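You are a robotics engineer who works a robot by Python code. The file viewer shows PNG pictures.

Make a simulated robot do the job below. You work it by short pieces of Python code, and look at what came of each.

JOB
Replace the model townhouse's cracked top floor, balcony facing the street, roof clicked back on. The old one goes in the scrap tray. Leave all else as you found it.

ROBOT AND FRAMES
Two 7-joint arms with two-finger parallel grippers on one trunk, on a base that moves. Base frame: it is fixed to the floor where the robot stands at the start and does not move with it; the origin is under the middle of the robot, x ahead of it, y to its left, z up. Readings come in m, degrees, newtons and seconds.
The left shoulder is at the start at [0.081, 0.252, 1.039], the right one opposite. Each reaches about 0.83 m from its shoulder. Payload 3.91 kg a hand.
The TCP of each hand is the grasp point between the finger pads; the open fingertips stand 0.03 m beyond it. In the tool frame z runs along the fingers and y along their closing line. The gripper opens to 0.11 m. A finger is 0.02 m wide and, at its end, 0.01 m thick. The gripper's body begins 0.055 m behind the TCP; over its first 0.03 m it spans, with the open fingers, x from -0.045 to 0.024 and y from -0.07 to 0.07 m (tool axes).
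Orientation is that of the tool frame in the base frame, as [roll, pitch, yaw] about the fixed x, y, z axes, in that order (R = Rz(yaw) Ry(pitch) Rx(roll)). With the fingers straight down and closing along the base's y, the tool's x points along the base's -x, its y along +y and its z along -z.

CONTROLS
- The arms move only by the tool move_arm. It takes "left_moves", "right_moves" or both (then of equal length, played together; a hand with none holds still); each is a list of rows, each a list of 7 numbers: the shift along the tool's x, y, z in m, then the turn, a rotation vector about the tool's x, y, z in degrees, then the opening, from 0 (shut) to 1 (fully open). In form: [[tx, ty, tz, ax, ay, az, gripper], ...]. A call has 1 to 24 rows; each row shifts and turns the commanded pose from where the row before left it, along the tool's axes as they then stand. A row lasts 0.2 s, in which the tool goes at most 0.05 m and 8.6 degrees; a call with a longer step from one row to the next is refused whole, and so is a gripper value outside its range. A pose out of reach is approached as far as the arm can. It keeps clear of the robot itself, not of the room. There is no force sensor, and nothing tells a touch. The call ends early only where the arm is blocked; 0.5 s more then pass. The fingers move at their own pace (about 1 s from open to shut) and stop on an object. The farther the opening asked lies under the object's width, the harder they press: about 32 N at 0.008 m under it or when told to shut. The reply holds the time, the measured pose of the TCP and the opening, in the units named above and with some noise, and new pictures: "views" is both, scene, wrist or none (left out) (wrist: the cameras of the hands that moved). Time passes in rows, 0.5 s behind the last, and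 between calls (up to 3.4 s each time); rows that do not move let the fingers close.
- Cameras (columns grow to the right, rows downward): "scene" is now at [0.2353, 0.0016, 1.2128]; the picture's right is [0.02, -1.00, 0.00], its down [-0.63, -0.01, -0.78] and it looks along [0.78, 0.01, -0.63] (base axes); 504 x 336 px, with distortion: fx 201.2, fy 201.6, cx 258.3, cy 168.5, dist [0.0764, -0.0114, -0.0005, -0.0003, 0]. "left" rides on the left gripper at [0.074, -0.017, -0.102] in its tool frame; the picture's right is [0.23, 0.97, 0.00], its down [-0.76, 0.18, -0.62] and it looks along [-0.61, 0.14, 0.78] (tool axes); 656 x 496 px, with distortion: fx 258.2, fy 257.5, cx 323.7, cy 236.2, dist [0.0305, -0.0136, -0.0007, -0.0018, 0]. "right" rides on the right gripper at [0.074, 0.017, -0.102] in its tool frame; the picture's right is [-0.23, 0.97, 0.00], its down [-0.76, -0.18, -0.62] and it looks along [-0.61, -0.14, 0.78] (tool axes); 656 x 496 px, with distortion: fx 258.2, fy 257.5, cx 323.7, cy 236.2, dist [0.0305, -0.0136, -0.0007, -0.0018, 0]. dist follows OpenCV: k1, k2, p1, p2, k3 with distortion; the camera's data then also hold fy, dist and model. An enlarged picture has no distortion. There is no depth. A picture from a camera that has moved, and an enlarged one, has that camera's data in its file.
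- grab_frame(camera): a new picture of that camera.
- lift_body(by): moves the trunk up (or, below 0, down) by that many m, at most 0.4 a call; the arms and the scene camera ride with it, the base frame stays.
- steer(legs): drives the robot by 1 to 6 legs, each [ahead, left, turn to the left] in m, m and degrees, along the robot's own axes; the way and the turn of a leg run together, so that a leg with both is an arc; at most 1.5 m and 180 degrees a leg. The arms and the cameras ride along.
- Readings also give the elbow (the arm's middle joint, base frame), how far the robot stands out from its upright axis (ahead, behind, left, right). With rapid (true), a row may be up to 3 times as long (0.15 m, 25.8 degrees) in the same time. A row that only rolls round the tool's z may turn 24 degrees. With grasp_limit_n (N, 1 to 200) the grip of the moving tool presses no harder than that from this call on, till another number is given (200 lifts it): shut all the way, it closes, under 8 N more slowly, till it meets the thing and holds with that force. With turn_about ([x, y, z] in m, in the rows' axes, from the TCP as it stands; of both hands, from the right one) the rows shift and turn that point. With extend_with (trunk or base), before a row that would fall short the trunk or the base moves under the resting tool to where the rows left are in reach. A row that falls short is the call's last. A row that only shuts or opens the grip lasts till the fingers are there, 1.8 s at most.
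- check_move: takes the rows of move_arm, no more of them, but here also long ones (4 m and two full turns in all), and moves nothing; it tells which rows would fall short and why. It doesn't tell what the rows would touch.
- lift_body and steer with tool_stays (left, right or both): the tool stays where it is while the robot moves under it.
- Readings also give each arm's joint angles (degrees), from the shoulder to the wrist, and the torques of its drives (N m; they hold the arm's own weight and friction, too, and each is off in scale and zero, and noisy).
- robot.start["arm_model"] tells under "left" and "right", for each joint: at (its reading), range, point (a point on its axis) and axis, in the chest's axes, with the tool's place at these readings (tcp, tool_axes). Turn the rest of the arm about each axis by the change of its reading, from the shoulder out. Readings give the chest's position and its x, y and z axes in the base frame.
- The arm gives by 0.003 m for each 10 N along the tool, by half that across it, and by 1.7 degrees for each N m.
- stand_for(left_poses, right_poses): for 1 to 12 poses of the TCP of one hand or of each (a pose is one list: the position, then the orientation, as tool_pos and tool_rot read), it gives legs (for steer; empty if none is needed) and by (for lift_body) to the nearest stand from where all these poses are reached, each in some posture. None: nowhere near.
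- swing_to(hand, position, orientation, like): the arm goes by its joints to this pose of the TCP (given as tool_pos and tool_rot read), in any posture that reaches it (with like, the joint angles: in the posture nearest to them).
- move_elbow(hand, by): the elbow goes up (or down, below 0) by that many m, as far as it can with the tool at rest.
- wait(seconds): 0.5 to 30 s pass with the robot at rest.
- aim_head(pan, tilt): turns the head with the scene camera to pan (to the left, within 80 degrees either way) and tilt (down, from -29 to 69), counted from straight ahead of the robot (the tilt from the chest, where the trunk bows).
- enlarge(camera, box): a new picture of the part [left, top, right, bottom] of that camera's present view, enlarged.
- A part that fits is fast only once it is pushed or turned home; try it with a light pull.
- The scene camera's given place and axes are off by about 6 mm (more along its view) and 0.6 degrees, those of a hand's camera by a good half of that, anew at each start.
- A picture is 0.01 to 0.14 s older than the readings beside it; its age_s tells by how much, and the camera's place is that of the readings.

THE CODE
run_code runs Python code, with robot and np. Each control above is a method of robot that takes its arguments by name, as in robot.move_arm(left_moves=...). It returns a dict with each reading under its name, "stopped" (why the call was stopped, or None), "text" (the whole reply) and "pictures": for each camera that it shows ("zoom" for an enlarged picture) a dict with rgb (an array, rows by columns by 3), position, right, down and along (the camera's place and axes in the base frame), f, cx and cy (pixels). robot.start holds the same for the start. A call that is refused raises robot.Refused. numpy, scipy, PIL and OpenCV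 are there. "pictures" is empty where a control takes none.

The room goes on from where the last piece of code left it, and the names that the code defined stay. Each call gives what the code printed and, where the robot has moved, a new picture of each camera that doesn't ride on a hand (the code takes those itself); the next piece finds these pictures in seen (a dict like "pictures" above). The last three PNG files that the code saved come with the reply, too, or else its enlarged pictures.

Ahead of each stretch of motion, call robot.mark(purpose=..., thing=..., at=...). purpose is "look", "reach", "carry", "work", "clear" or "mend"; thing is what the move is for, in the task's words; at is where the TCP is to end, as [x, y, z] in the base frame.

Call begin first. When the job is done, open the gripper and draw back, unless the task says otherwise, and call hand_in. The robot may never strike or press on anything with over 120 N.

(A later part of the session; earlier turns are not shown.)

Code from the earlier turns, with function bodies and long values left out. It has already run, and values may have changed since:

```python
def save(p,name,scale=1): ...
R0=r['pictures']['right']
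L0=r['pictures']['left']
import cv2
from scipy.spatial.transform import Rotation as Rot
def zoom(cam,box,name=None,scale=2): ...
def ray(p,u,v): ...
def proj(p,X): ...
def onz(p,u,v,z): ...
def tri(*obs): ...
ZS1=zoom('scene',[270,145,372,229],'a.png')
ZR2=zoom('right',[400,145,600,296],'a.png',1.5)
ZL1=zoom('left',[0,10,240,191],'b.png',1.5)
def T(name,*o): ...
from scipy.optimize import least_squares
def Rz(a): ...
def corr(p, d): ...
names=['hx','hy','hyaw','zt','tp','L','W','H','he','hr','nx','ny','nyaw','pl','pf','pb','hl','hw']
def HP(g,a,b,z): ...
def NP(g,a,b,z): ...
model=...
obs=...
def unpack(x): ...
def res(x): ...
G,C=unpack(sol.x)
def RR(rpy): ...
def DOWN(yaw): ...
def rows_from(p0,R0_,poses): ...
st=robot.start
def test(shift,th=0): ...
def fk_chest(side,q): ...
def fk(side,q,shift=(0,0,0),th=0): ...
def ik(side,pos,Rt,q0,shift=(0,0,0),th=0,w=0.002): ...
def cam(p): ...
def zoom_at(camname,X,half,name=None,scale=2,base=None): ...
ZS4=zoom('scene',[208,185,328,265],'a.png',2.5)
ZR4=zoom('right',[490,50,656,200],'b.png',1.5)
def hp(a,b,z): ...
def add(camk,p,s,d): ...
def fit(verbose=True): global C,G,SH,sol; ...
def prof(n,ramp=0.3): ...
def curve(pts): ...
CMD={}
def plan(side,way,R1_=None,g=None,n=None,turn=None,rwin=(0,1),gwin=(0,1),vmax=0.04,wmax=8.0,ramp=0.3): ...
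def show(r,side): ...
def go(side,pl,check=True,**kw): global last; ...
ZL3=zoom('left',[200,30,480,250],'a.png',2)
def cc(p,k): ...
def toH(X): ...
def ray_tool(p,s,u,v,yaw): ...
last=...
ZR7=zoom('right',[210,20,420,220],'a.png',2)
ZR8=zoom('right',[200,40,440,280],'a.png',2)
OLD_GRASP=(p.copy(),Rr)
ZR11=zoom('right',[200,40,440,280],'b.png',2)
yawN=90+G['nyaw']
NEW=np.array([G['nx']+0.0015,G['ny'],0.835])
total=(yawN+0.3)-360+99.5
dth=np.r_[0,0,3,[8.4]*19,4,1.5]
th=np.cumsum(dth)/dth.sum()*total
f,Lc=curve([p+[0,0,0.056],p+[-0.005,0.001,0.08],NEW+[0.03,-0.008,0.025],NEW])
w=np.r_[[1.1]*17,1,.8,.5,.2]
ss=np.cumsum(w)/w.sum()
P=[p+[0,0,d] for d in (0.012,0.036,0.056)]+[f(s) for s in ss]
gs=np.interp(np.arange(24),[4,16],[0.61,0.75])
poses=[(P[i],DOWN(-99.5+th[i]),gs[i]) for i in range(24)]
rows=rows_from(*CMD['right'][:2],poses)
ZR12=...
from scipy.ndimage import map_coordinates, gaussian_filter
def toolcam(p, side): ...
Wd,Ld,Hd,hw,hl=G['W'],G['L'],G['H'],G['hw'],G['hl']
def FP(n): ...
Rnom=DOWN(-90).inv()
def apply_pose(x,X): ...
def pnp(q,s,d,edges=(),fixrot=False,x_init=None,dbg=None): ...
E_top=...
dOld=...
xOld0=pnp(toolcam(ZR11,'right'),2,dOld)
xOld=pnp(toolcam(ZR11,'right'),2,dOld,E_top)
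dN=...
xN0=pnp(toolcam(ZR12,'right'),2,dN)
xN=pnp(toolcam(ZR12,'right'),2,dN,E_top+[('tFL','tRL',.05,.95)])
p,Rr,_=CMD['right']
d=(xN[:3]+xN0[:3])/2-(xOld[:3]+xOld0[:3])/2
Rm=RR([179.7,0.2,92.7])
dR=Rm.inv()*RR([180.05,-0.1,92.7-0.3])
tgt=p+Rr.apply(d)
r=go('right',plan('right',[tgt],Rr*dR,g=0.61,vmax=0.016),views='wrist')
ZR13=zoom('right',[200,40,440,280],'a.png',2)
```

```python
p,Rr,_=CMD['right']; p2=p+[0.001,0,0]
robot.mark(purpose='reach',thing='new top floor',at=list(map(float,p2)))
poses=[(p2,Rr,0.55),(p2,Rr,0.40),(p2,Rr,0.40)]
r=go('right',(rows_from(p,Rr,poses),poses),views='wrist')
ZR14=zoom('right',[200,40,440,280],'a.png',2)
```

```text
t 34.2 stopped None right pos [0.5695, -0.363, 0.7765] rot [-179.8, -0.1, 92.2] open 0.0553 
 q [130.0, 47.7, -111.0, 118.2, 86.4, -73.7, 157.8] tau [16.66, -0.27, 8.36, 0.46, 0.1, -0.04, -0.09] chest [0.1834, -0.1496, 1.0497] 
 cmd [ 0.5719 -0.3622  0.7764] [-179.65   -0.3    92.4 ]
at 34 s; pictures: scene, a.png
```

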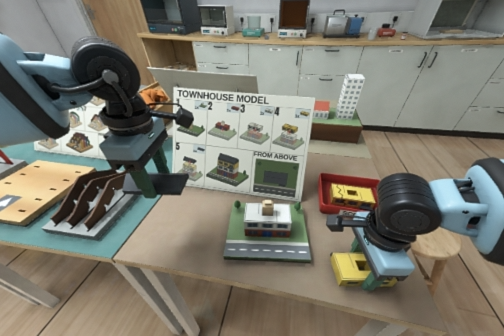

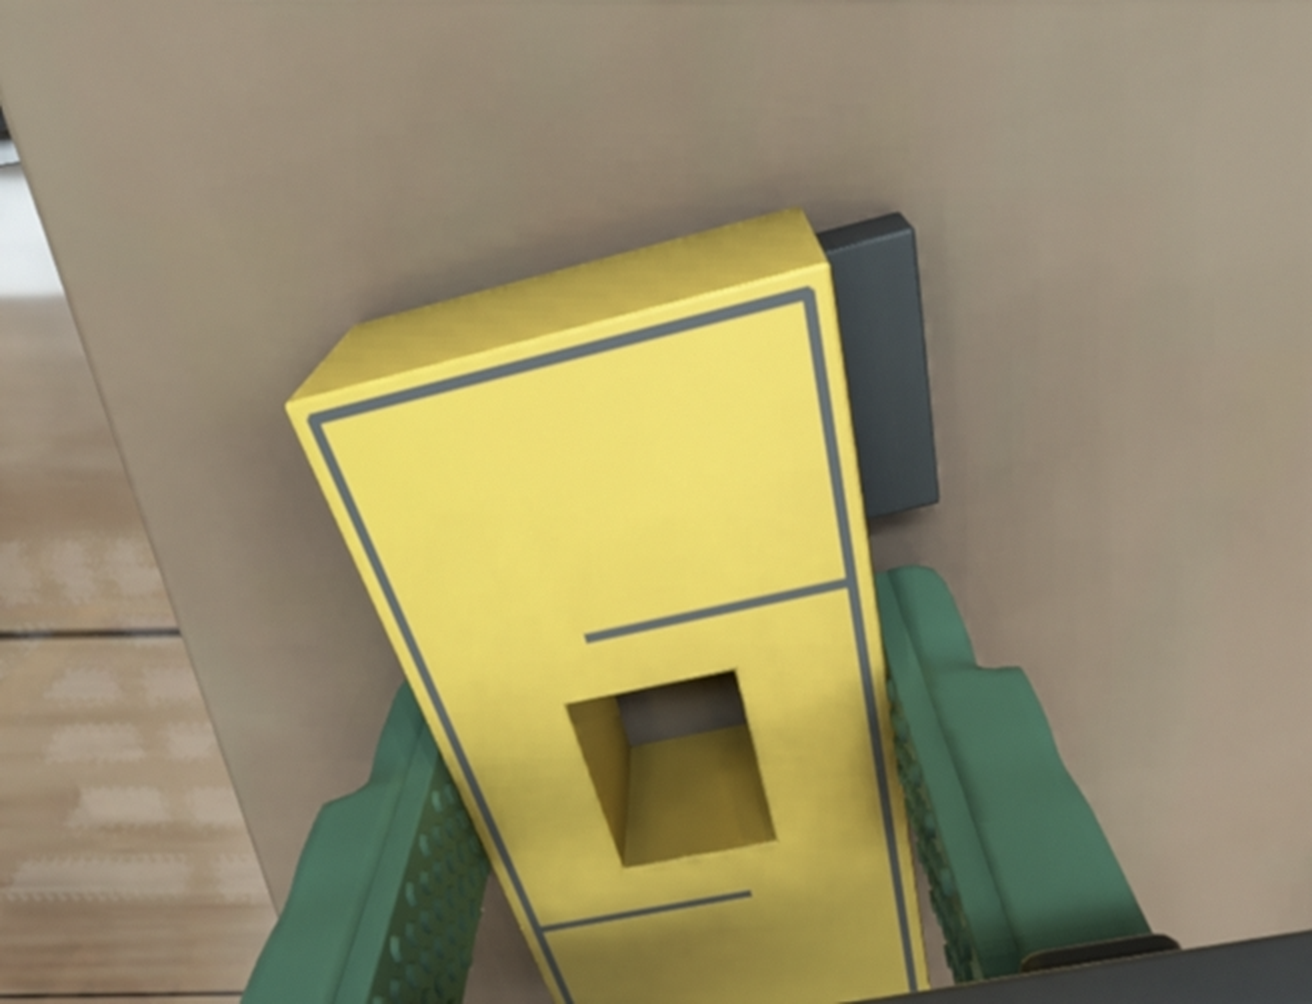

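```python
dNew={'tRR':(286,405),'tFR':(829,264),'bRR':(353,326),'bFR':(799,207),'hRR':(566,705),'hFR':(736,669),'hFL':(777,840),'hRL':(623,867)}
xNew0=pnp(toolcam(ZR14,'right'),2,dNew); xNew=pnp(toolcam(ZR14,'right'),2,dNew,E_top)
p,Rr,_=CMD['right']
HOV=OLD_GRASP[0]+np.array([-0.0004,-0.0003,0.047]); Rg=OLD_GRASP[1]
total=-91.2+360-92.4
dth=np.r_[0,3,[8.45]*20,3.5,1]; th=np.cumsum(dth)/dth.sum()
resid=(Rot.from_euler('z',-total,degrees=True)*Rg*Rr.inv()).as_rotvec()
f,Lc=curve([p,p+[0,0,0.09],[0.60,-0.30,0.925],HOV+[0,0,0.03],HOV])
w=np.r_[.6,1,[1.1]*18,.9,.7,.45,.2]; ss=np.cumsum(w)/w.sum()
poses=[(f(ss[i]),Rot.from_euler('z',total*th[i],degrees=True)*Rot.from_rotvec(resid*th[i])*Rr,0.40) for i in range(24)]
rows=rows_from(p,Rr,poses); print(np.linalg.norm(np.array(rows)[:,3:6],axis=1).max())
print(np.array([np.r_[x[0],x[1].as_euler('xyz',degrees=True)[2]] for x in poses]).round(3))
robot.mark(purpose='carry',thing='new top floor',at=list(map(float,OLD_GRASP[0])))
r=go('right',(rows,poses),views='wrist')
if r:
    ZR15=zoom('right',[200,20,440,260],'a.png',2); print(cam(ZR15))
    ZS15=zoom('scene',[220,170,316,234],'b.png',2.5)
    R5=r['pictures']['right']; save(R5,'c.png',1.5)
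```

```text
pos mm [-0.07 -0.1   7.7 ] rot deg [0.33 0.07 0.05]
  edges n 158 rms 0.32 pos mm [ 0.25 -0.09  7.16] rot deg [ 0.5  -0.33 -0.03]
8.445215798936067
[[   0.572   -0.362    0.785   92.4  ]
 [   0.572   -0.362    0.799   95.398]
 [   0.573   -0.361    0.815  103.843]
 [   0.573   -0.359    0.83   112.288]
 [   0.575   -0.356    0.845  120.734]
 [   0.577   -0.352    0.86   129.179]
 [   0.579   -0.346    0.874  137.624]
 [   0.583   -0.338    0.887  146.07 ]
 [   0.587   -0.328    0.898  154.515]
 [   0.593   -0.316    0.907  162.96 ]
 [   0.599   -0.304    0.913  171.405]
 [   0.605   -0.29     0.919  179.85 ]
 [   0.611   -0.277    0.922 -171.704]
 [   0.618   -0.263    0.925 -163.259]
 [   0.624   -0.249    0.927 -154.814]
 [   0.631   -0.235    0.928 -146.369]
 [   0.638   -0.221    0.929 -137.923]
 [   0.644   -0.207    0.928 -129.478]
 [   0.651   -0.193    0.927 -121.033]
 [   0.657   -0.179    0.924 -112.588]
 [   0.662   -0.169    0.918 -104.143]
 [   0.665   -0.163    0.911  -95.697]
 [   0.666   -0.161    0.905  -92.199]
 [   0.666   -0.161    0.902  -91.2  ]]
t 39.3 stopped None right pos [0.6654, -0.1624, 0.9003] rot [179.8, -0.1, -91.4] open 0.0553 
 q [131.7, 11.4, -92.7, 80.8, 98.3, -90.2, -19.5] tau [21.96, 0.7, 9.19, -1.07, 0.03, -0.1, -0.04] chest [0.183, -0.1497, 1.0506] 
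 cmd [ 0.6658 -0.161   0.9017] [-180.     0.   -91.2]
{'position': array([ 0.6465, -0.2353,  1.0028]), 'right': array([-0.9683,  0.2497,  0.0033]), 'down': array([0.1974, 0.7569, 0.623 ]), 'along': array([ 0.1531,  0.6039, -0.7822])}
at 39 s; pictures: scene, a.png, b.png, c.png
```

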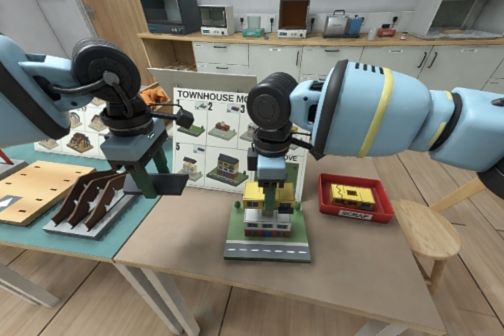

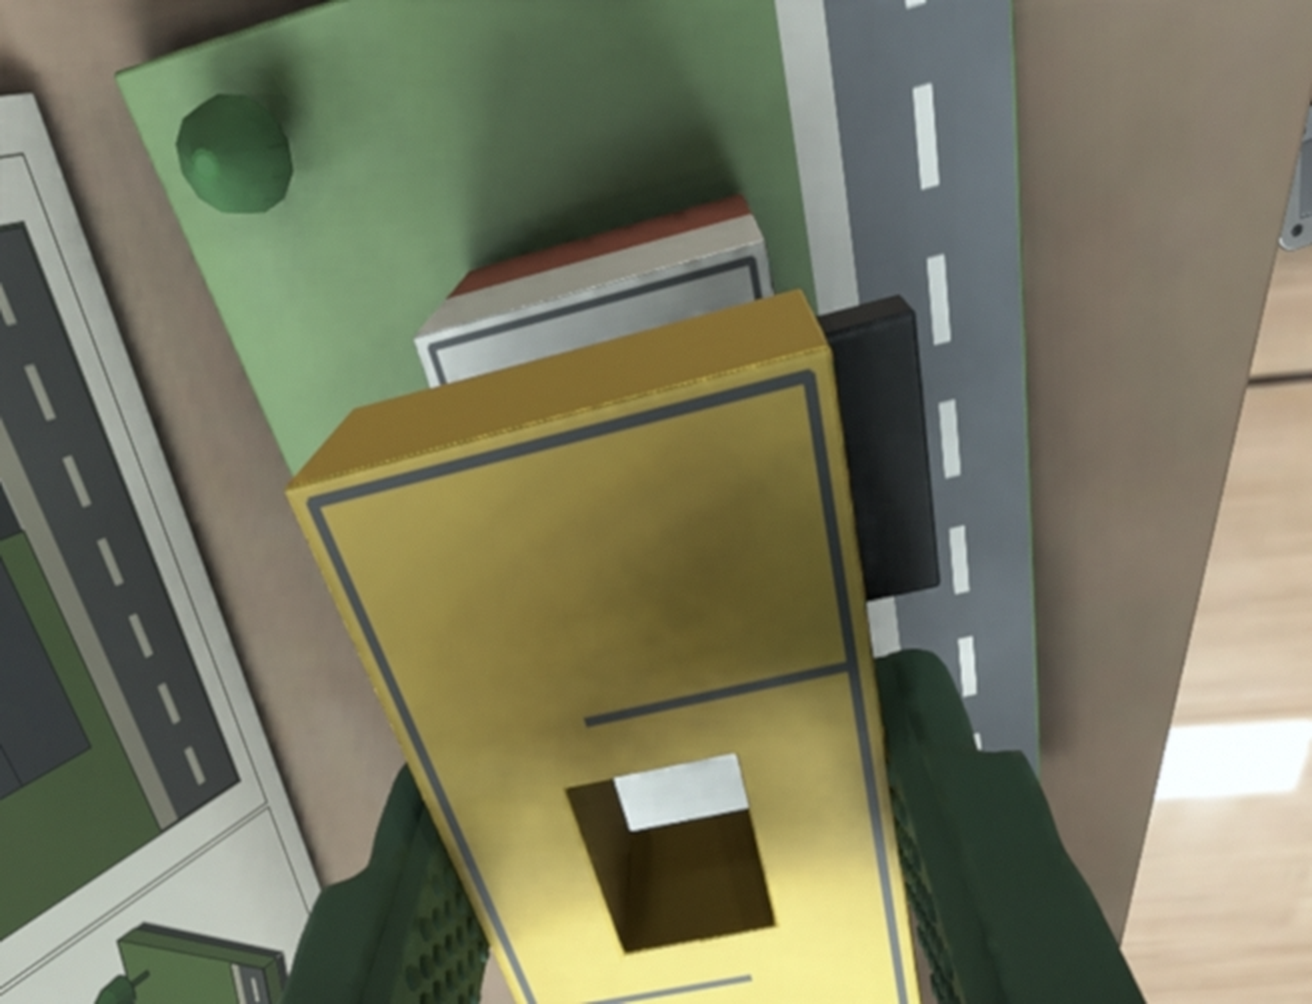

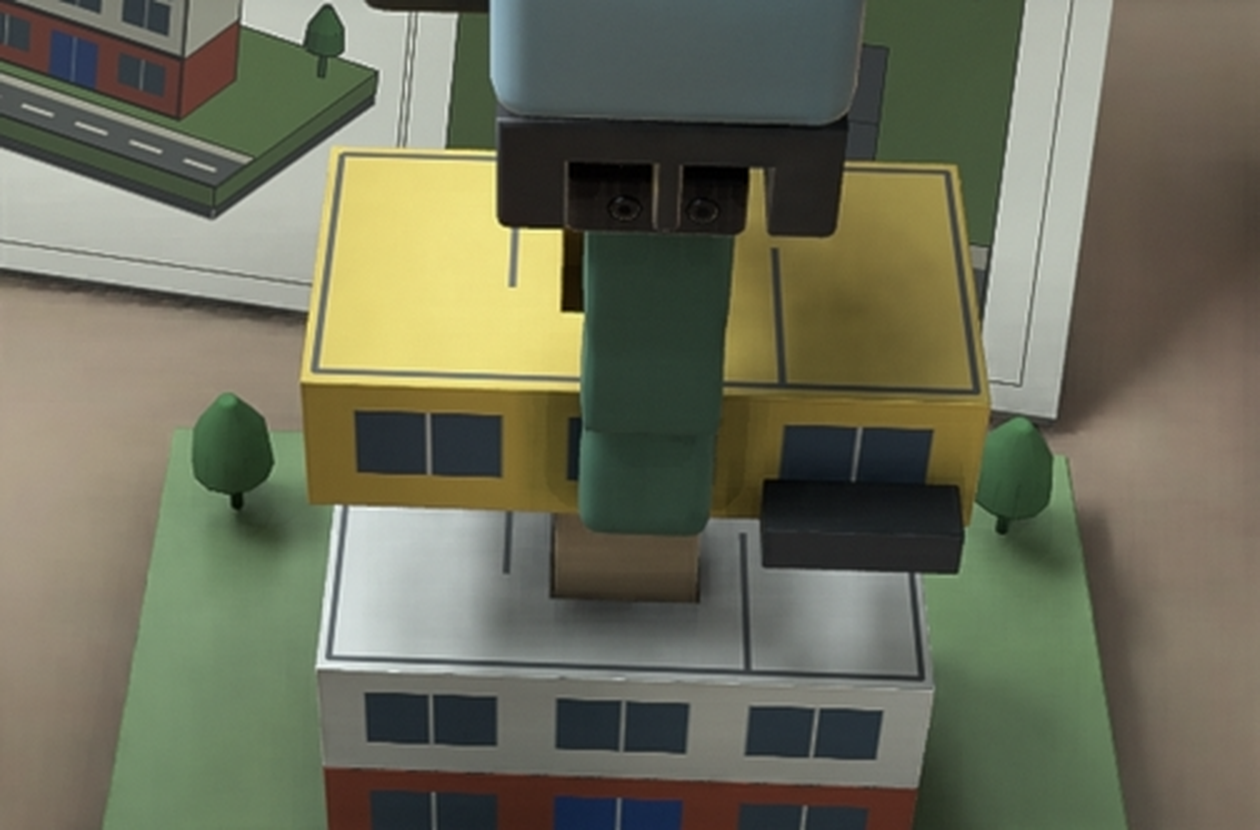

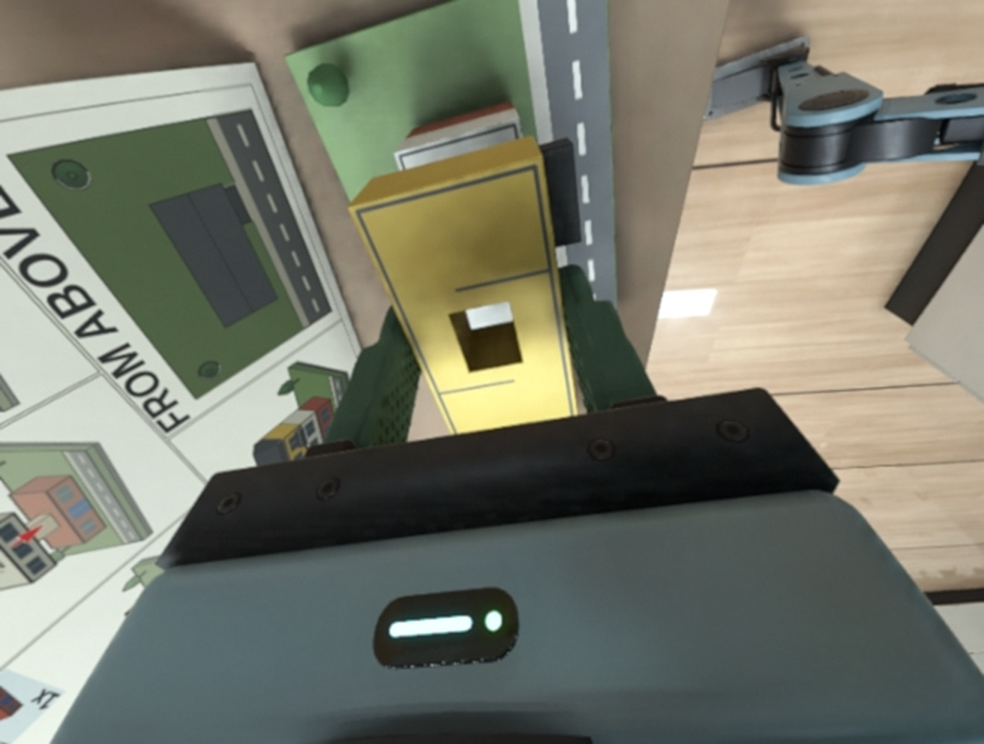

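```python
# street dashes as extra landmarks (centres), found automatically
def dash_centres(p,k):
    im=p['rgb'].astype(float).mean(2); q=cc(p,k); out={}
    for i in range(7):
        X=HP(G,G.get('dx',-0.0625),(i-3)*G.get('dp',0.027)+G.get('dy',0),0)
        cs=proj(q,np.array([X+Rz(G['hyaw'])@np.array([a,b,0]) for a,b in((-.005,-.0125),(.005,-.0125),(.005,.0125),(-.005,.0125))]))
        if cs.min()<1 or cs[:,0].max()>im.shape[1]-2 or cs[:,1].max()>im.shape[0]-2: continue
        m=np.zeros(im.shape,np.uint8); cv2.fillPoly(m,[np.round(cs).astype(np.int32)],1); m=m>0
        v=im[m]; lo,hi=np.percentile(v,40),np.percentile(v,97)
        if hi-lo<40 or v.min()<lo-25: continue
        wgt=np.clip((im-lo)/(hi-lo)-.25,0,.5)*m; yy,xx=np.indices(im.shape)
        out['dash%d'%i]=((wgt*xx).sum()/wgt.sum(),(wgt*yy).sum()/wgt.sum())
    return out
for i in range(7): model['dash%d'%i]=(lambda i:lambda g:HP(g,g['dx'],(i-3)*g['dp']+g['dy'],0))(i)
print([toH(onz(cc(ZS4,'s'),u/2.5,v/2.5,G['zt']+G['tp'])) for u,v in ((249,668),(618,682),(991,697))])
```

```text
[array([-0.0629,  0.0829, -0.09  ]), array([-0.0629, -0.0001, -0.09  ]), array([-0.063 , -0.0832, -0.09  ])]
at 39 s; pictures: none, as the robot has not moved
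```

```python
G.update(dx=-0.0629,dy=0.0,dp=0.0277); 
if 'dx' not in names: names+=['dx','dy','dp']
def add_dashes(p,k):
    d=dash_centres(p,k); print(list(d)); 
    q=dict(p)
    for n,uv in d.items(): obs.append((n,k,q,1,*uv))
for p_,k in ((ZS1,'s'),(ZS4,'s'),(ZR2,'r'),(ZL1,'l'),(ZR4,'r'),(ZL3,'l'),(ZR7,'r'),(ZR8,'r')): add_dashes(p_,k)
fit()
def held(g,n,pre='f'):
    return np.array([g['hx'],g['hy'],g['zt']+g['tp']+3*g['H']])+Rz(g['hyaw'])@(np.array([g[pre+'x'],g[pre+'y'],g[pre+'z']])+Rot.from_rotvec(np.radians([g[pre+'a'],g[pre+'b'],g[pre+'c']])).apply(FPg(g,n)))
def FPg(g,n):
    a={'F':-1,'R':1}[n[-2]]; b={'L':1,'R':-1}[n[-1]]
    if n[0]=='h': return np.array([a*g['hw']/2,b*g['hl']/2,0])
    return np.array([a*g['W']/2,b*g['L']/2,{'t':0,'b':-g['H']}[n[0]]])
def relfit(views,z0):
    # views: (picture, cam key, scale, house points, held-part points); the house geometry stays fixed
    def res(x):
        g=dict(G); g.update(dict(zip(['fx','fy','fz','fa','fb','fc'],x[:6]))); out=[]
        for i,(p,k,s,dh,df) in enumerate(views):
            e=x[6+6*i:12+6*i]; q=corr(p,C[k]+e)
            for n,uv in dh.items():
                uv=np.array(uv) if n.startswith('dash') else (np.array(uv)+.5)/s-.5
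                out+=list((proj(q,model[n](g))[0]-uv)/.6)
            for n,uv in df.items(): out+=list((proj(q,held(g,n))[0]-((np.array(uv)+.5)/s-.5))/.6)
            out+=list(e/np.array([.0006]*3+[.0012]*3))
        return np.array(out)
    so=least_squares(res,np.r_[0,0,z0,0,0,0,np.zeros(6*len(views))],x_scale='jac',loss='soft_l1',f_scale=2)
    sd=np.sqrt(np.diag(np.linalg.inv(so.jac.T@so.jac)))[:6]; x=so.x[:6]
    bot=x[:3]+Rot.from_rotvec(np.radians(x[3:])).apply([0,0,-G['H']])
    print('top',(x[:3]*1000).round(2),'±',(sd[:3]*1000).round(2),'bottom',(bot*1000).round(2),'rot',x[3:].round(2),'±',sd[3:].round(2),'rms',np.sqrt(np.mean(so.fun**2)).round(2)); return x
vR=(ZR15,'r',2,{'wyRR':(415,341),'wyFR':(763,239),'rwRR':(448,297),'rwFR':(751,213),'baseRR':(470,270),'baseFR':(743,196),'plateRR':(115,73),**dash_centres(ZR15,'r')},
    {'tRR':(287,489),'tFR':(830,347),'bRR':(353,410),'bFR':(800,290),'hRR':(566,789),'hFR':(736,753),'hFL':(776,925),'hRL':(624,953)})
vS=(ZS15,'s',2.5,{'wyFL':(316,668),'wyFR':(933,689),'rwFL':(324,767),'rwFR':(919,789),'plateRL':(173,429),'plateRR':(1068,456)},{'tFL':(301,380),'tFR':(990,404),'tRL':(332,146),'tRR':(959,164),'bFL':(309,503),'hFL':(561,311)})
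x=relfit([vR],.045); x=relfit([vS],.045); x=relfit([vR,vS],.045)
```

```text
['dash0', 'dash1', 'dash2', 'dash3', 'dash4', 'dash5', 'dash6']
['dash0', 'dash1', 'dash2', 'dash3', 'dash4', 'dash5', 'dash6']
['dash0', 'dash2', 'dash3', 'dash4', 'dash5', 'dash6']
['dash2', 'dash3', 'dash4', 'dash5', 'dash6']
['dash0', 'dash1', 'dash2', 'dash3']
['dash4', 'dash5', 'dash6']
['dash1', 'dash2', 'dash3', 'dash4', 'dash5', 'dash6']
['dash2', 'dash3', 'dash5']
hx 0.6658±0.0003; hy -0.1606±0.0003; hyaw -1.2346±0.0735; zt 0.7399±0.0023; tp 0.0173±0.0002; L 0.1093±0.0001; W 0.0554±0.0001; H 0.0300±0.0001; he 0.0105±0.0001; hr 0.0303±0.0001; nx 0.5703±0.0004; ny -0.3630±0.0004; nyaw 2.4022±0.0866; pl 0.0994±0.0001; pf 0.0795±0.0002; pb 0.0791±0.0002; hl 0.0273±0.0001; hw 0.0212±0.0001; dx -0.0629±0.0001; dy -0.0000±0.0001; dp 0.0277±0.0000
{'s': array([-0.0046,  0.0052,  0.0039, -0.0005, -0.003 , -0.004 ]), 'r': array([ 0.0005, -0.0035, -0.0067,  0.0003, -0.0062,  0.0043]), 'l': array([-0.0019,  0.0014, -0.0048, -0.0029, -0.0016,  0.006 ])} rms 1.9876040672615138 max 32.621629181879726
top [-0.97 -0.81 46.43] ± [0.17 0.17 0.42] bottom [-0.91 -0.7  16.47] rot [ 0.21 -0.13 -0.22] ± [0.2  0.25 0.12] rms 3.58
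top [-1.15 -0.98 46.3 ] ± [0.69 0.18 0.78] bottom [-1.25 -0.94 16.34] rot [ 0.08  0.19 -0.14] ± [0.31 0.37 0.26] rms 0.5
top [-1.02 -0.85 46.27] ± [0.16 0.12 0.25] bottom [-1.02 -0.79 16.31] rot [ 0.13 -0.   -0.15] ± [0.14 0.2  0.1 ] rms 2.76
at 39 s; pictures: none, as the robot has not moved
```

```python
def prune():
    global obs
    keep=[]
    for o in obs:
        k,ck,p,s,u,v=o
        e=np.linalg.norm(proj(cc(p,ck),model[k](G))[0]-((np.array([u,v])+.5)/s-.5))
        if e<3.0 and not(k.startswith('dash') and e>1.5): keep.append(o)
    print('dropped',len(obs)-len(keep)); obs=keep
prune(); fit()
p,Rr,_=CMD['right']
tgt=p+[0.0010,0.00085,-0.0138]
robot.mark(purpose='carry',thing='new top floor',at=list(map(float,OLD_GRASP[0])))
r=go('right',plan('right',[tgt],Rot.from_euler('z',0.15,degrees=True)*Rr,n=4),views='wrist')
ZR16=zoom('right',[200,20,440,260],'a.png',2); print(cam(ZR16))
ZS16=zoom('scene',[220,170,316,234],'b.png',2.5)
```

```text
dropped 4
hx 0.6659±0.0003; hy -0.1606±0.0003; hyaw -1.2451±0.0733; zt 0.7397±0.0023; tp 0.0175±0.0002; L 0.1093±0.0001; W 0.0554±0.0001; H 0.0300±0.0001; he 0.0105±0.0001; hr 0.0303±0.0001; nx 0.5704±0.0004; ny -0.3629±0.0004; nyaw 2.4208±0.0862; pl 0.0994±0.0001; pf 0.0794±0.0002; pb 0.0790±0.0002; hl 0.0273±0.0001; hw 0.0212±0.0001; dx -0.0629±0.0001; dy -0.0000±0.0001; dp 0.0277±0.0000
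{'s': array([-0.0045,  0.0052,  0.004 , -0.0006, -0.0032, -0.0038]), 'r': array([ 0.0003, -0.0035, -0.0066,  0.0002, -0.0054,  0.0043]), 'l': array([-0.0019,  0.0015, -0.0047, -0.0029, -0.0018,  0.0062])} rms 0.7175609569385104 max 2.8860049169704816
t 40.4 stopped None right pos [0.6671, -0.1597, 0.8869] rot [179.8, 0.0, -90.9] open 0.0553 
 q [130.4, 10.9, -93.3, 80.2, 97.1, -89.3, -20.2] tau [21.73, 0.75, 9.17, -0.5, 0.07, 0.0, -0.07] chest [0.183, -0.1497, 1.0506] 
 cmd [ 0.6668 -0.1602  0.8879] [180.     0.   -91.05]
{'position': array([ 0.6497, -0.2336,  0.9883]), 'right': array([-0.97  ,  0.2431,  0.0042]), 'down': array([0.1928, 0.7586, 0.6223]), 'along': array([ 0.1481,  0.6045, -0.7827])}
at 40 s; pictures: scene, a.png, b.png
```

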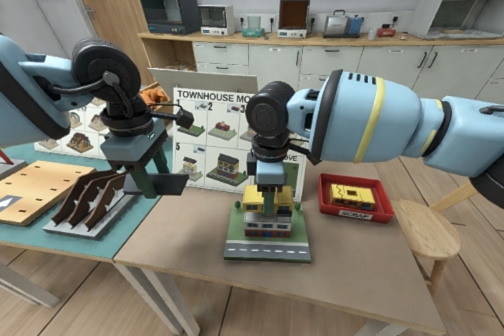

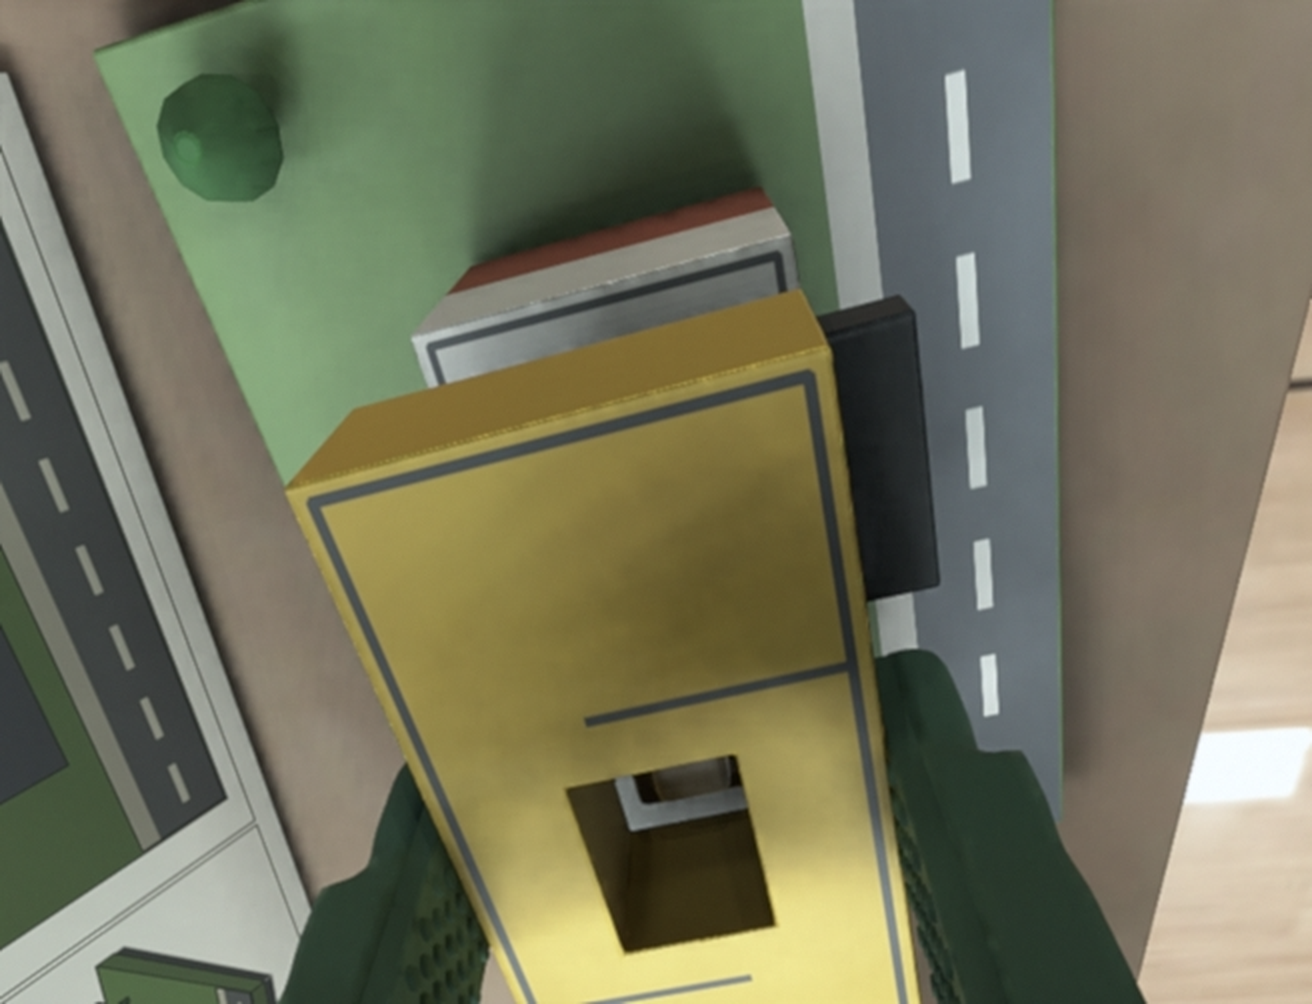

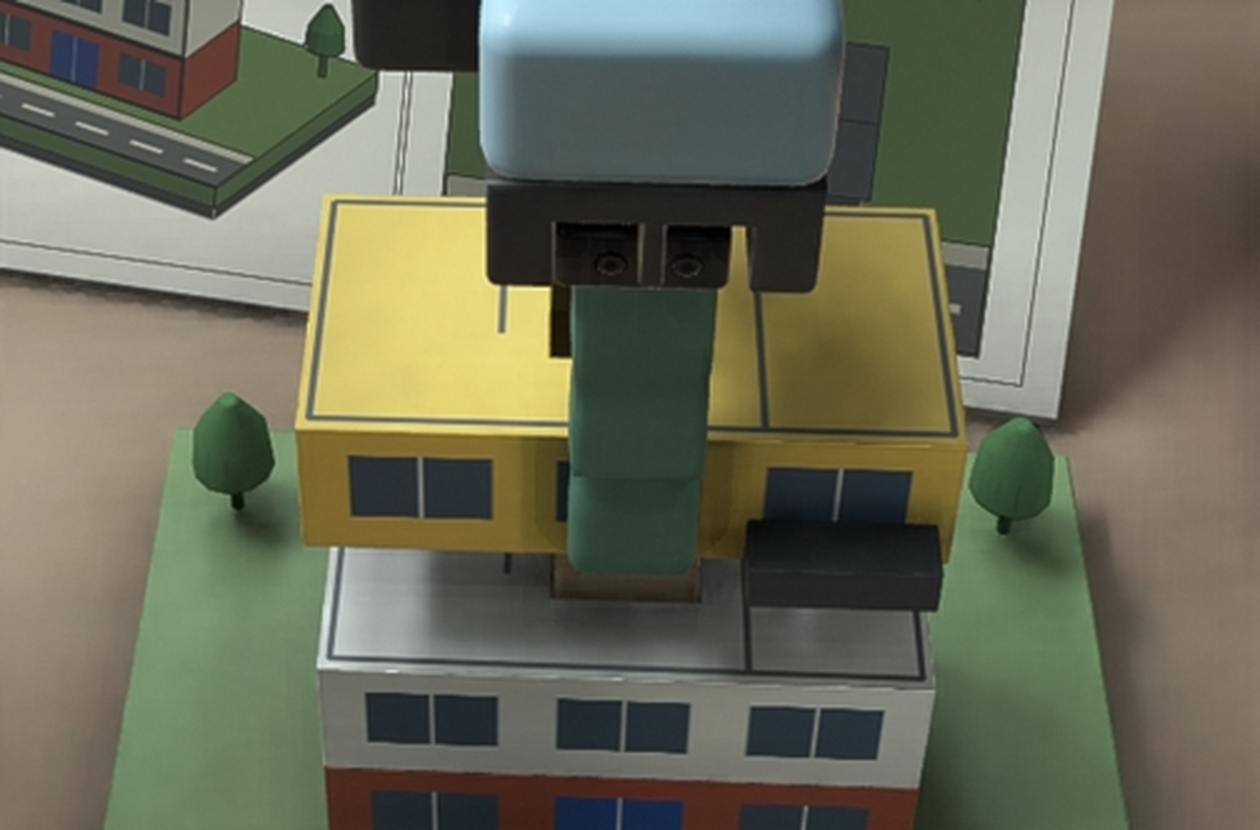

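```python
dd=dash_centres(ZR16,'r'); print({k:np.round((np.array(v)+.5)*2) for k,v in dd.items()})
dd={k:v for k,v in dd.items() if k not in('dash6',)}
fR={'tRR':(287,489),'tFR':(830,347),'bRR':(353,410),'bFR':(800,290),'hRR':(566,789),'hFR':(736,753),'hFL':(776,925),'hRL':(624,953)}
vR=(ZR16,'r',2,{'wyRR':(412,338),'wyFR':(790,233),'rwRR':(447,294),'rwFR':(774,207),'baseRR':(471,266),'baseFR':(762,188),'plateRR':(95,51),**dd},fR)
vS=(ZS16,'s',2.5,{'wyFL':(317,668),'wyFR':(934,689),'rwFL':(325,767),'rwFR':(920,789),'plateRL':(174,429),'plateRR':(1068,456)},{'tFL':(295,427),'tFR':(966,447),'tRL':(324,194),'tRR':(935,209),'bFL':(303,545),'hFL':(550,357)})
x=relfit([vR],.033); x=relfit([vS],.033); x=relfit([vR,vS],.033)
```

```text
{'dash1': array([958., 126.]), 'dash2': array([968., 300.]), 'dash3': array([976., 448.]), 'dash4': array([984., 574.]), 'dash6': array([999., 746.])}
top [ 1.74  1.25 32.42] ± [0.15 0.15 0.32] bottom [1.77 1.32 2.46] rot [ 0.13 -0.06  0.3 ] ± [0.19 0.25 0.12] rms 0.72
top [ 1.9   1.21 32.02] ± [0.7  0.18 0.8 ] bottom [1.78 1.34 2.06] rot [0.25 0.22 0.4 ] ± [0.33 0.38 0.27] rms 0.48
top [ 1.73  1.26 32.3 ] ± [0.14 0.11 0.22] bottom [1.72 1.33 2.34] rot [0.14 0.02 0.33] ± [0.15 0.2  0.1 ] rms 0.64
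at 40 s; pictures: none, as the robot has not moved
```

```python
p,Rr,_=CMD['right']
tgt=p+[-0.0016,-0.00125,-0.0008]
r=go('right',plan('right',[tgt],Rot.from_euler('z',-0.25,degrees=True)*Rr,n=2),views='wrist')
ZR17=zoom('right',[200,20,440,260],'a.png',2); print(cam(ZR17))
ZS17=zoom('scene',[220,170,316,234],'b.png',2.5)
def track(pa,pb,d,s,half=14):
    # follow picked points from picture pa to picture pb by local matching
    A=cv2.cvtColor(pa['rgb'],cv2.COLOR_RGB2GRAY).astype(np.float32);B=cv2.cvtColor(pb['rgb'],cv2.COLOR_RGB2GRAY).astype(np.float32); out={}
    for k,uv in d.items():
        if k.startswith('dash'): continue
        c=(np.array(uv)+.5)/s-.5
        T_=cv2.getRectSubPix(A,(2*half+1,2*half+1),tuple(map(float,c))); W_=cv2.getRectSubPix(B,(2*half+29,2*half+29),tuple(map(float,c)))
        m=cv2.matchTemplate(W_,T_,cv2.TM_CCOEFF_NORMED); j,i=np.unravel_index(m.argmax(),m.shape)
        if m.max()<0.85 or i in(0,28) or j in(0,28): print('lost',k,m.max()); continue
        sp=lambda a,b,c_:0.5*(a-c_)/(a-2*b+c_)
        out[k]=tuple(np.array(uv)+s*np.array([i-14+sp(m[j,i-1],m[j,i],m[j,i+1]),j-14+sp(m[j-1,i],m[j,i],m[j+1,i])]))
    return out
dd={k:v for k,v in dash_centres(ZR17,'r').items() if k!='dash6'}
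vR2=(ZR17,'r',2,{**track(ZR16,ZR17,vR[3],2,8),**dd},fR); vS2=(ZS17,'s',2.5,track(ZS16,ZS17,vS[3],2.5,7),track(ZS16,ZS17,vS[4],2.5,7))
x=relfit([vR2],.033); x=relfit([vS2],.033); x=relfit([vR2,vS2],.033)
```

```text
t 41.1 stopped None right pos [0.6658, -0.1618, 0.8873] rot [179.8, 0.1, -91.6] open 0.0553 
 q [130.4, 11.3, -93.3, 80.9, 97.0, -89.2, -19.4] tau [21.67, 1.23, 9.17, -0.65, 0.1, -0.04, -0.1] chest [0.183, -0.1497, 1.0506] 
 cmd [ 0.6652 -0.1614  0.8871] [180.    0.  -91.3]
{'position': array([ 0.6466, -0.235 ,  0.9892]), 'right': array([-0.9678,  0.2518,  0.001 ]), 'down': array([0.1976, 0.7572, 0.6227]), 'along': array([ 0.156 ,  0.6028, -0.7825])}
lost tFR 0.53776884
top [-0.19 -0.2  32.25] ± [0.15 0.15 0.33] bottom [-0.09 -0.13  2.29] rot [ 0.14 -0.2  -0.22] ± [0.19 0.25 0.12] rms 0.82
top [-0.83 -0.16 32.79] ± [1.13 0.21 1.24] bottom [-0.95  0.29  2.83] rot [0.85 0.24 0.1 ] ± [0.5  0.68 0.34] rms 1.47
top [-0.17 -0.17 32.17] ± [0.14 0.12 0.24] bottom [-0.11 -0.03  2.21] rot [ 0.27 -0.11 -0.2 ] ± [0.16 0.23 0.11] rms 1.21
at 41 s; pictures: scene, a.png, b.png
```

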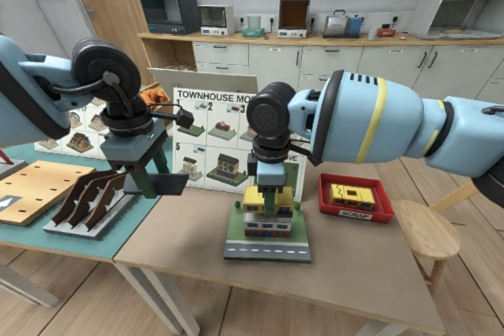

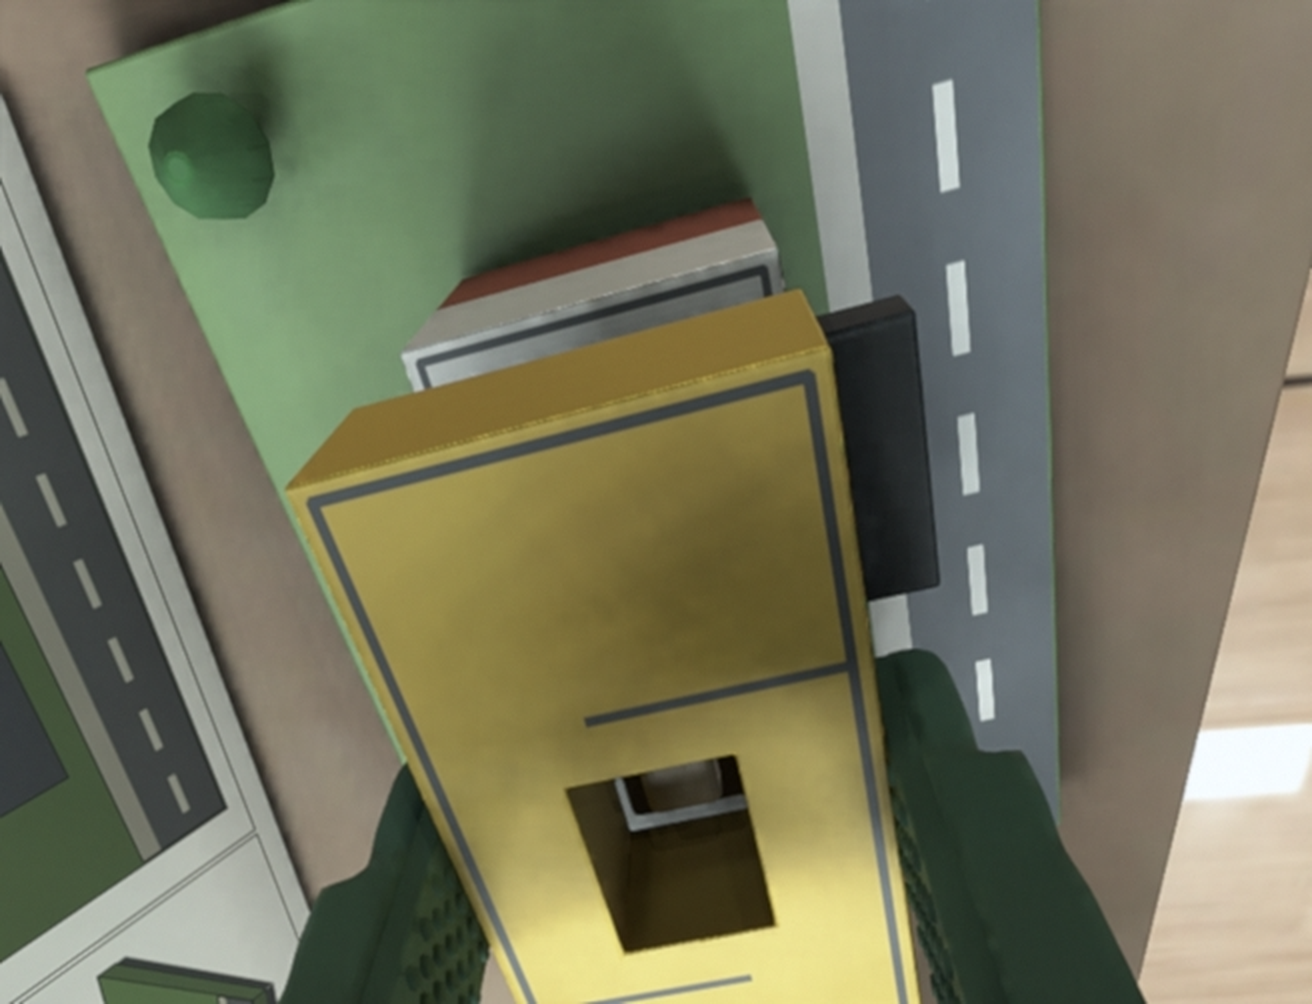

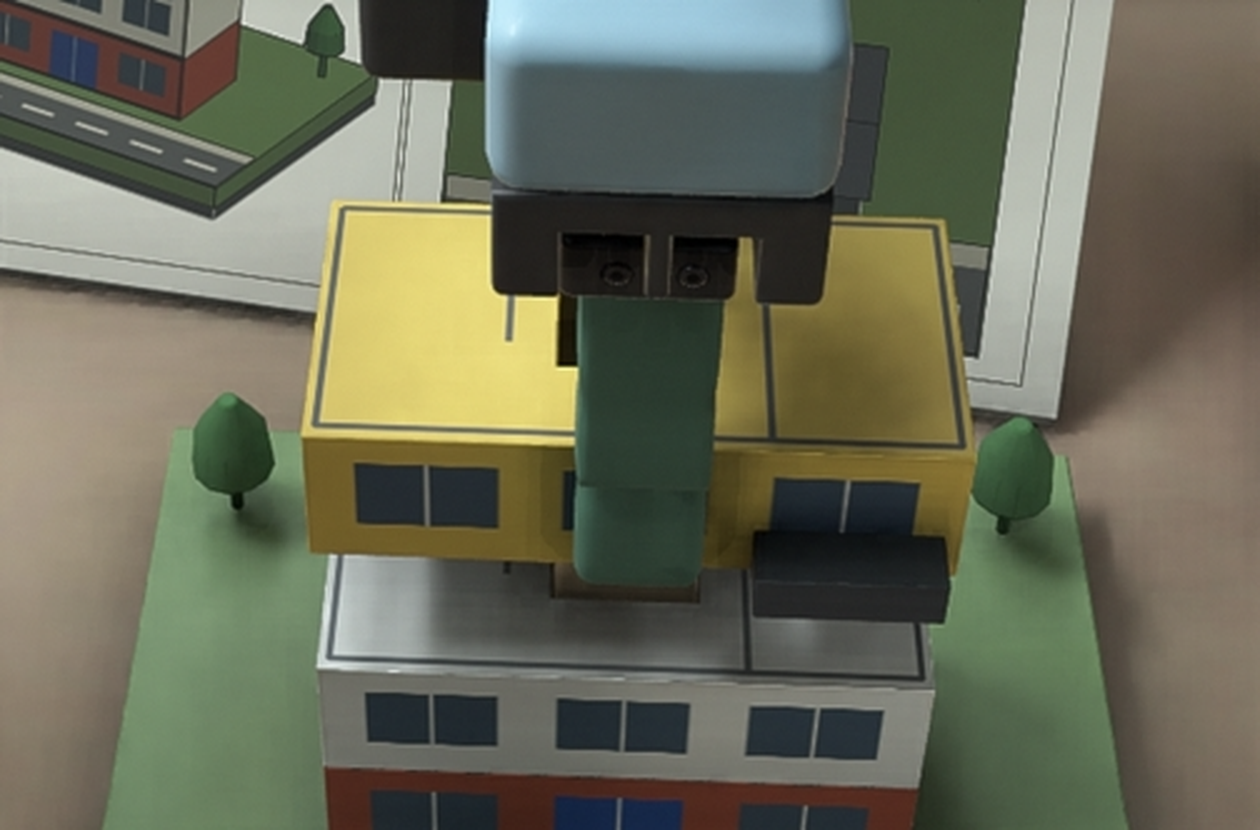

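```python
p,Rr,_=CMD['right']; z0=last['right_tool_pos'][2]; tq0=np.array(last['right_joint torques'])
r=go('right',plan('right',[p+[0,0,-0.009]],n=4),views='none')
dz=z0-r['right_tool_pos'][2]; dt=np.array(r['right_joint torques'])-tq0; print(dz,dt)
if dz>0.0068 and abs(dt[0])<3:
    r=go('right',plan('right',[p+[0.0003,0,-0.0328]],n=5),views='wrist')
ZR18=zoom('right',[200,40,440,280],'a.png',2); print(cam(ZR18))
ZS18=zoom('scene',[226,180,310,236],'b.png',2.5)
```

```text
t 42.1 stopped None right pos [0.6648, -0.1624, 0.8781] rot [-180.0, -0.1, -91.4] open 0.0553 
 q [129.7, 11.4, -93.6, 81.4, 96.2, -88.6, -19.1] tau [20.66, 0.59, 8.69, 0.34, 0.6, -0.16, -0.06] chest [0.1832, -0.1497, 1.0506] 
 cmd [ 0.6652 -0.1614  0.8781] [180.    0.  -91.3]
0.009199999999999986 [-1.01 -0.64 -0.48  0.99  0.5  -0.12  0.04]
t 43.3 stopped None right pos [0.6639, -0.161, 0.8558] rot [179.9, -0.2, -91.4] open 0.0553 
 q [128.7, 11.1, -95.9, 81.2, 95.7, -86.1, -19.1] tau [20.95, 0.87, 8.32, -0.94, 0.01, -0.08, -0.07] chest [0.1832, -0.1505, 1.048] 
 cmd [ 0.6655 -0.1614  0.8543] [180.    0.  -91.3]
{'position': array([ 0.6457, -0.2354,  0.9562]), 'right': array([-0.9675,  0.2526,  0.0008]), 'down': array([0.1987, 0.759 , 0.6201]), 'along': array([ 0.156 ,  0.6001, -0.7846])}
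at 43 s; pictures: scene, a.png, b.png
```

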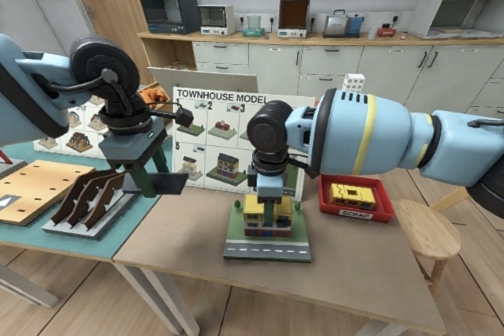

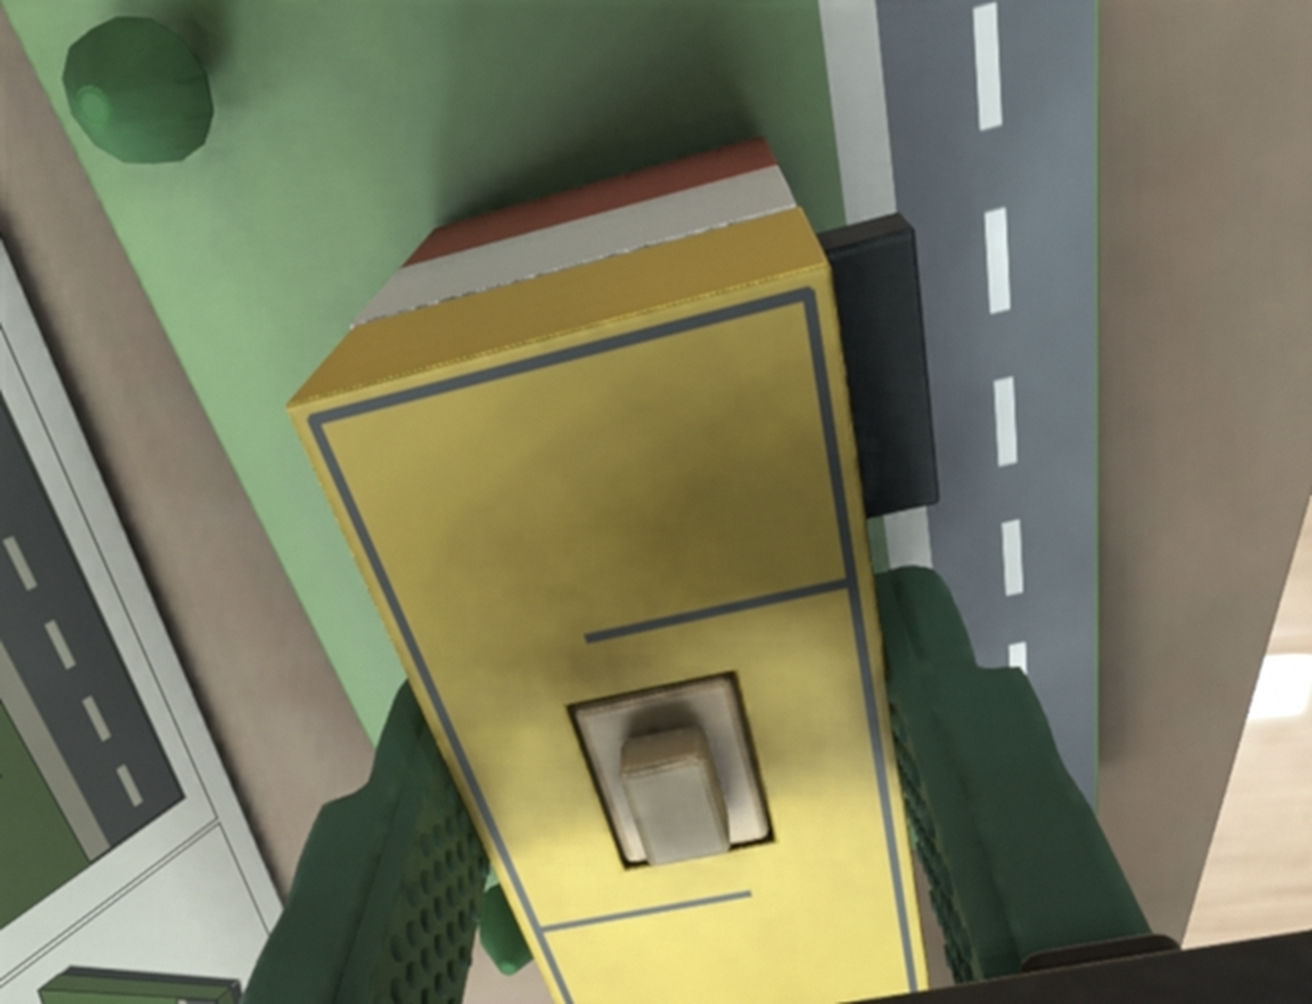

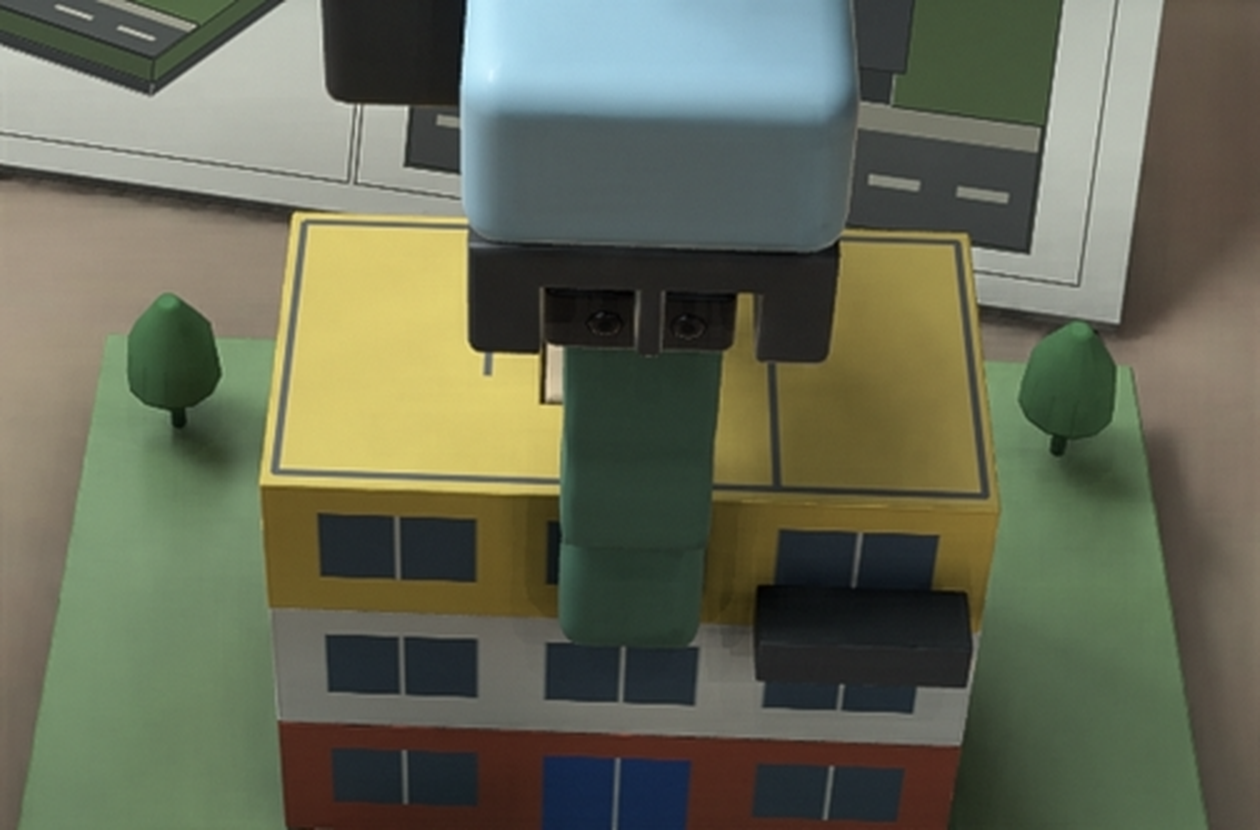

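```python
p,Rr,_=CMD['right']; AWAY=np.array([0.60,-0.42,0.95])
robot.mark(purpose='clear',thing='new top floor',at=list(map(float,AWAY)))
c0=CMD['right']; CMD['right']=(p,Rr,0.66)
pl=plan('right',[p+[0,0,0.085],p+[-0.01,-0.04,0.10],AWAY],g=0.8,gwin=(0.3,0.8),vmax=0.04)
CMD['right']=c0
poses=[(p,Rr,0.66)]+pl[1]; print(np.array([x[0] for x in poses]).round(3))
r=go('right',(rows_from(p,Rr,poses),poses),views='none')
ZS19=zoom('scene',[226,180,310,236],'a.png',2.5)
```

```text
[[ 0.666 -0.161  0.854]
 [ 0.665 -0.161  0.862]
 [ 0.665 -0.162  0.884]
 [ 0.664 -0.166  0.917]
 [ 0.66  -0.182  0.947]
 [ 0.651 -0.218  0.951]
 [ 0.642 -0.253  0.951]
 [ 0.633 -0.289  0.952]
 [ 0.624 -0.324  0.951]
 [ 0.615 -0.36   0.951]
 [ 0.607 -0.391  0.951]
 [ 0.602 -0.412  0.95 ]
 [ 0.6   -0.42   0.95 ]]
t 46.6 stopped None right pos [0.5999, -0.4209, 0.9469] rot [-180.0, 0.2, -91.3] open 0.088 
 q [137.1, 55.1, -89.6, 110.9, 101.4, -97.6, -32.2] tau [15.61, -1.64, 8.84, -1.45, 0.07, -0.13, -0.11] chest [0.1828, -0.1489, 1.0499] 
 cmd [ 0.6  -0.42  0.95] [180.    0.  -91.3]
at 47 s; pictures: scene, a.png
```

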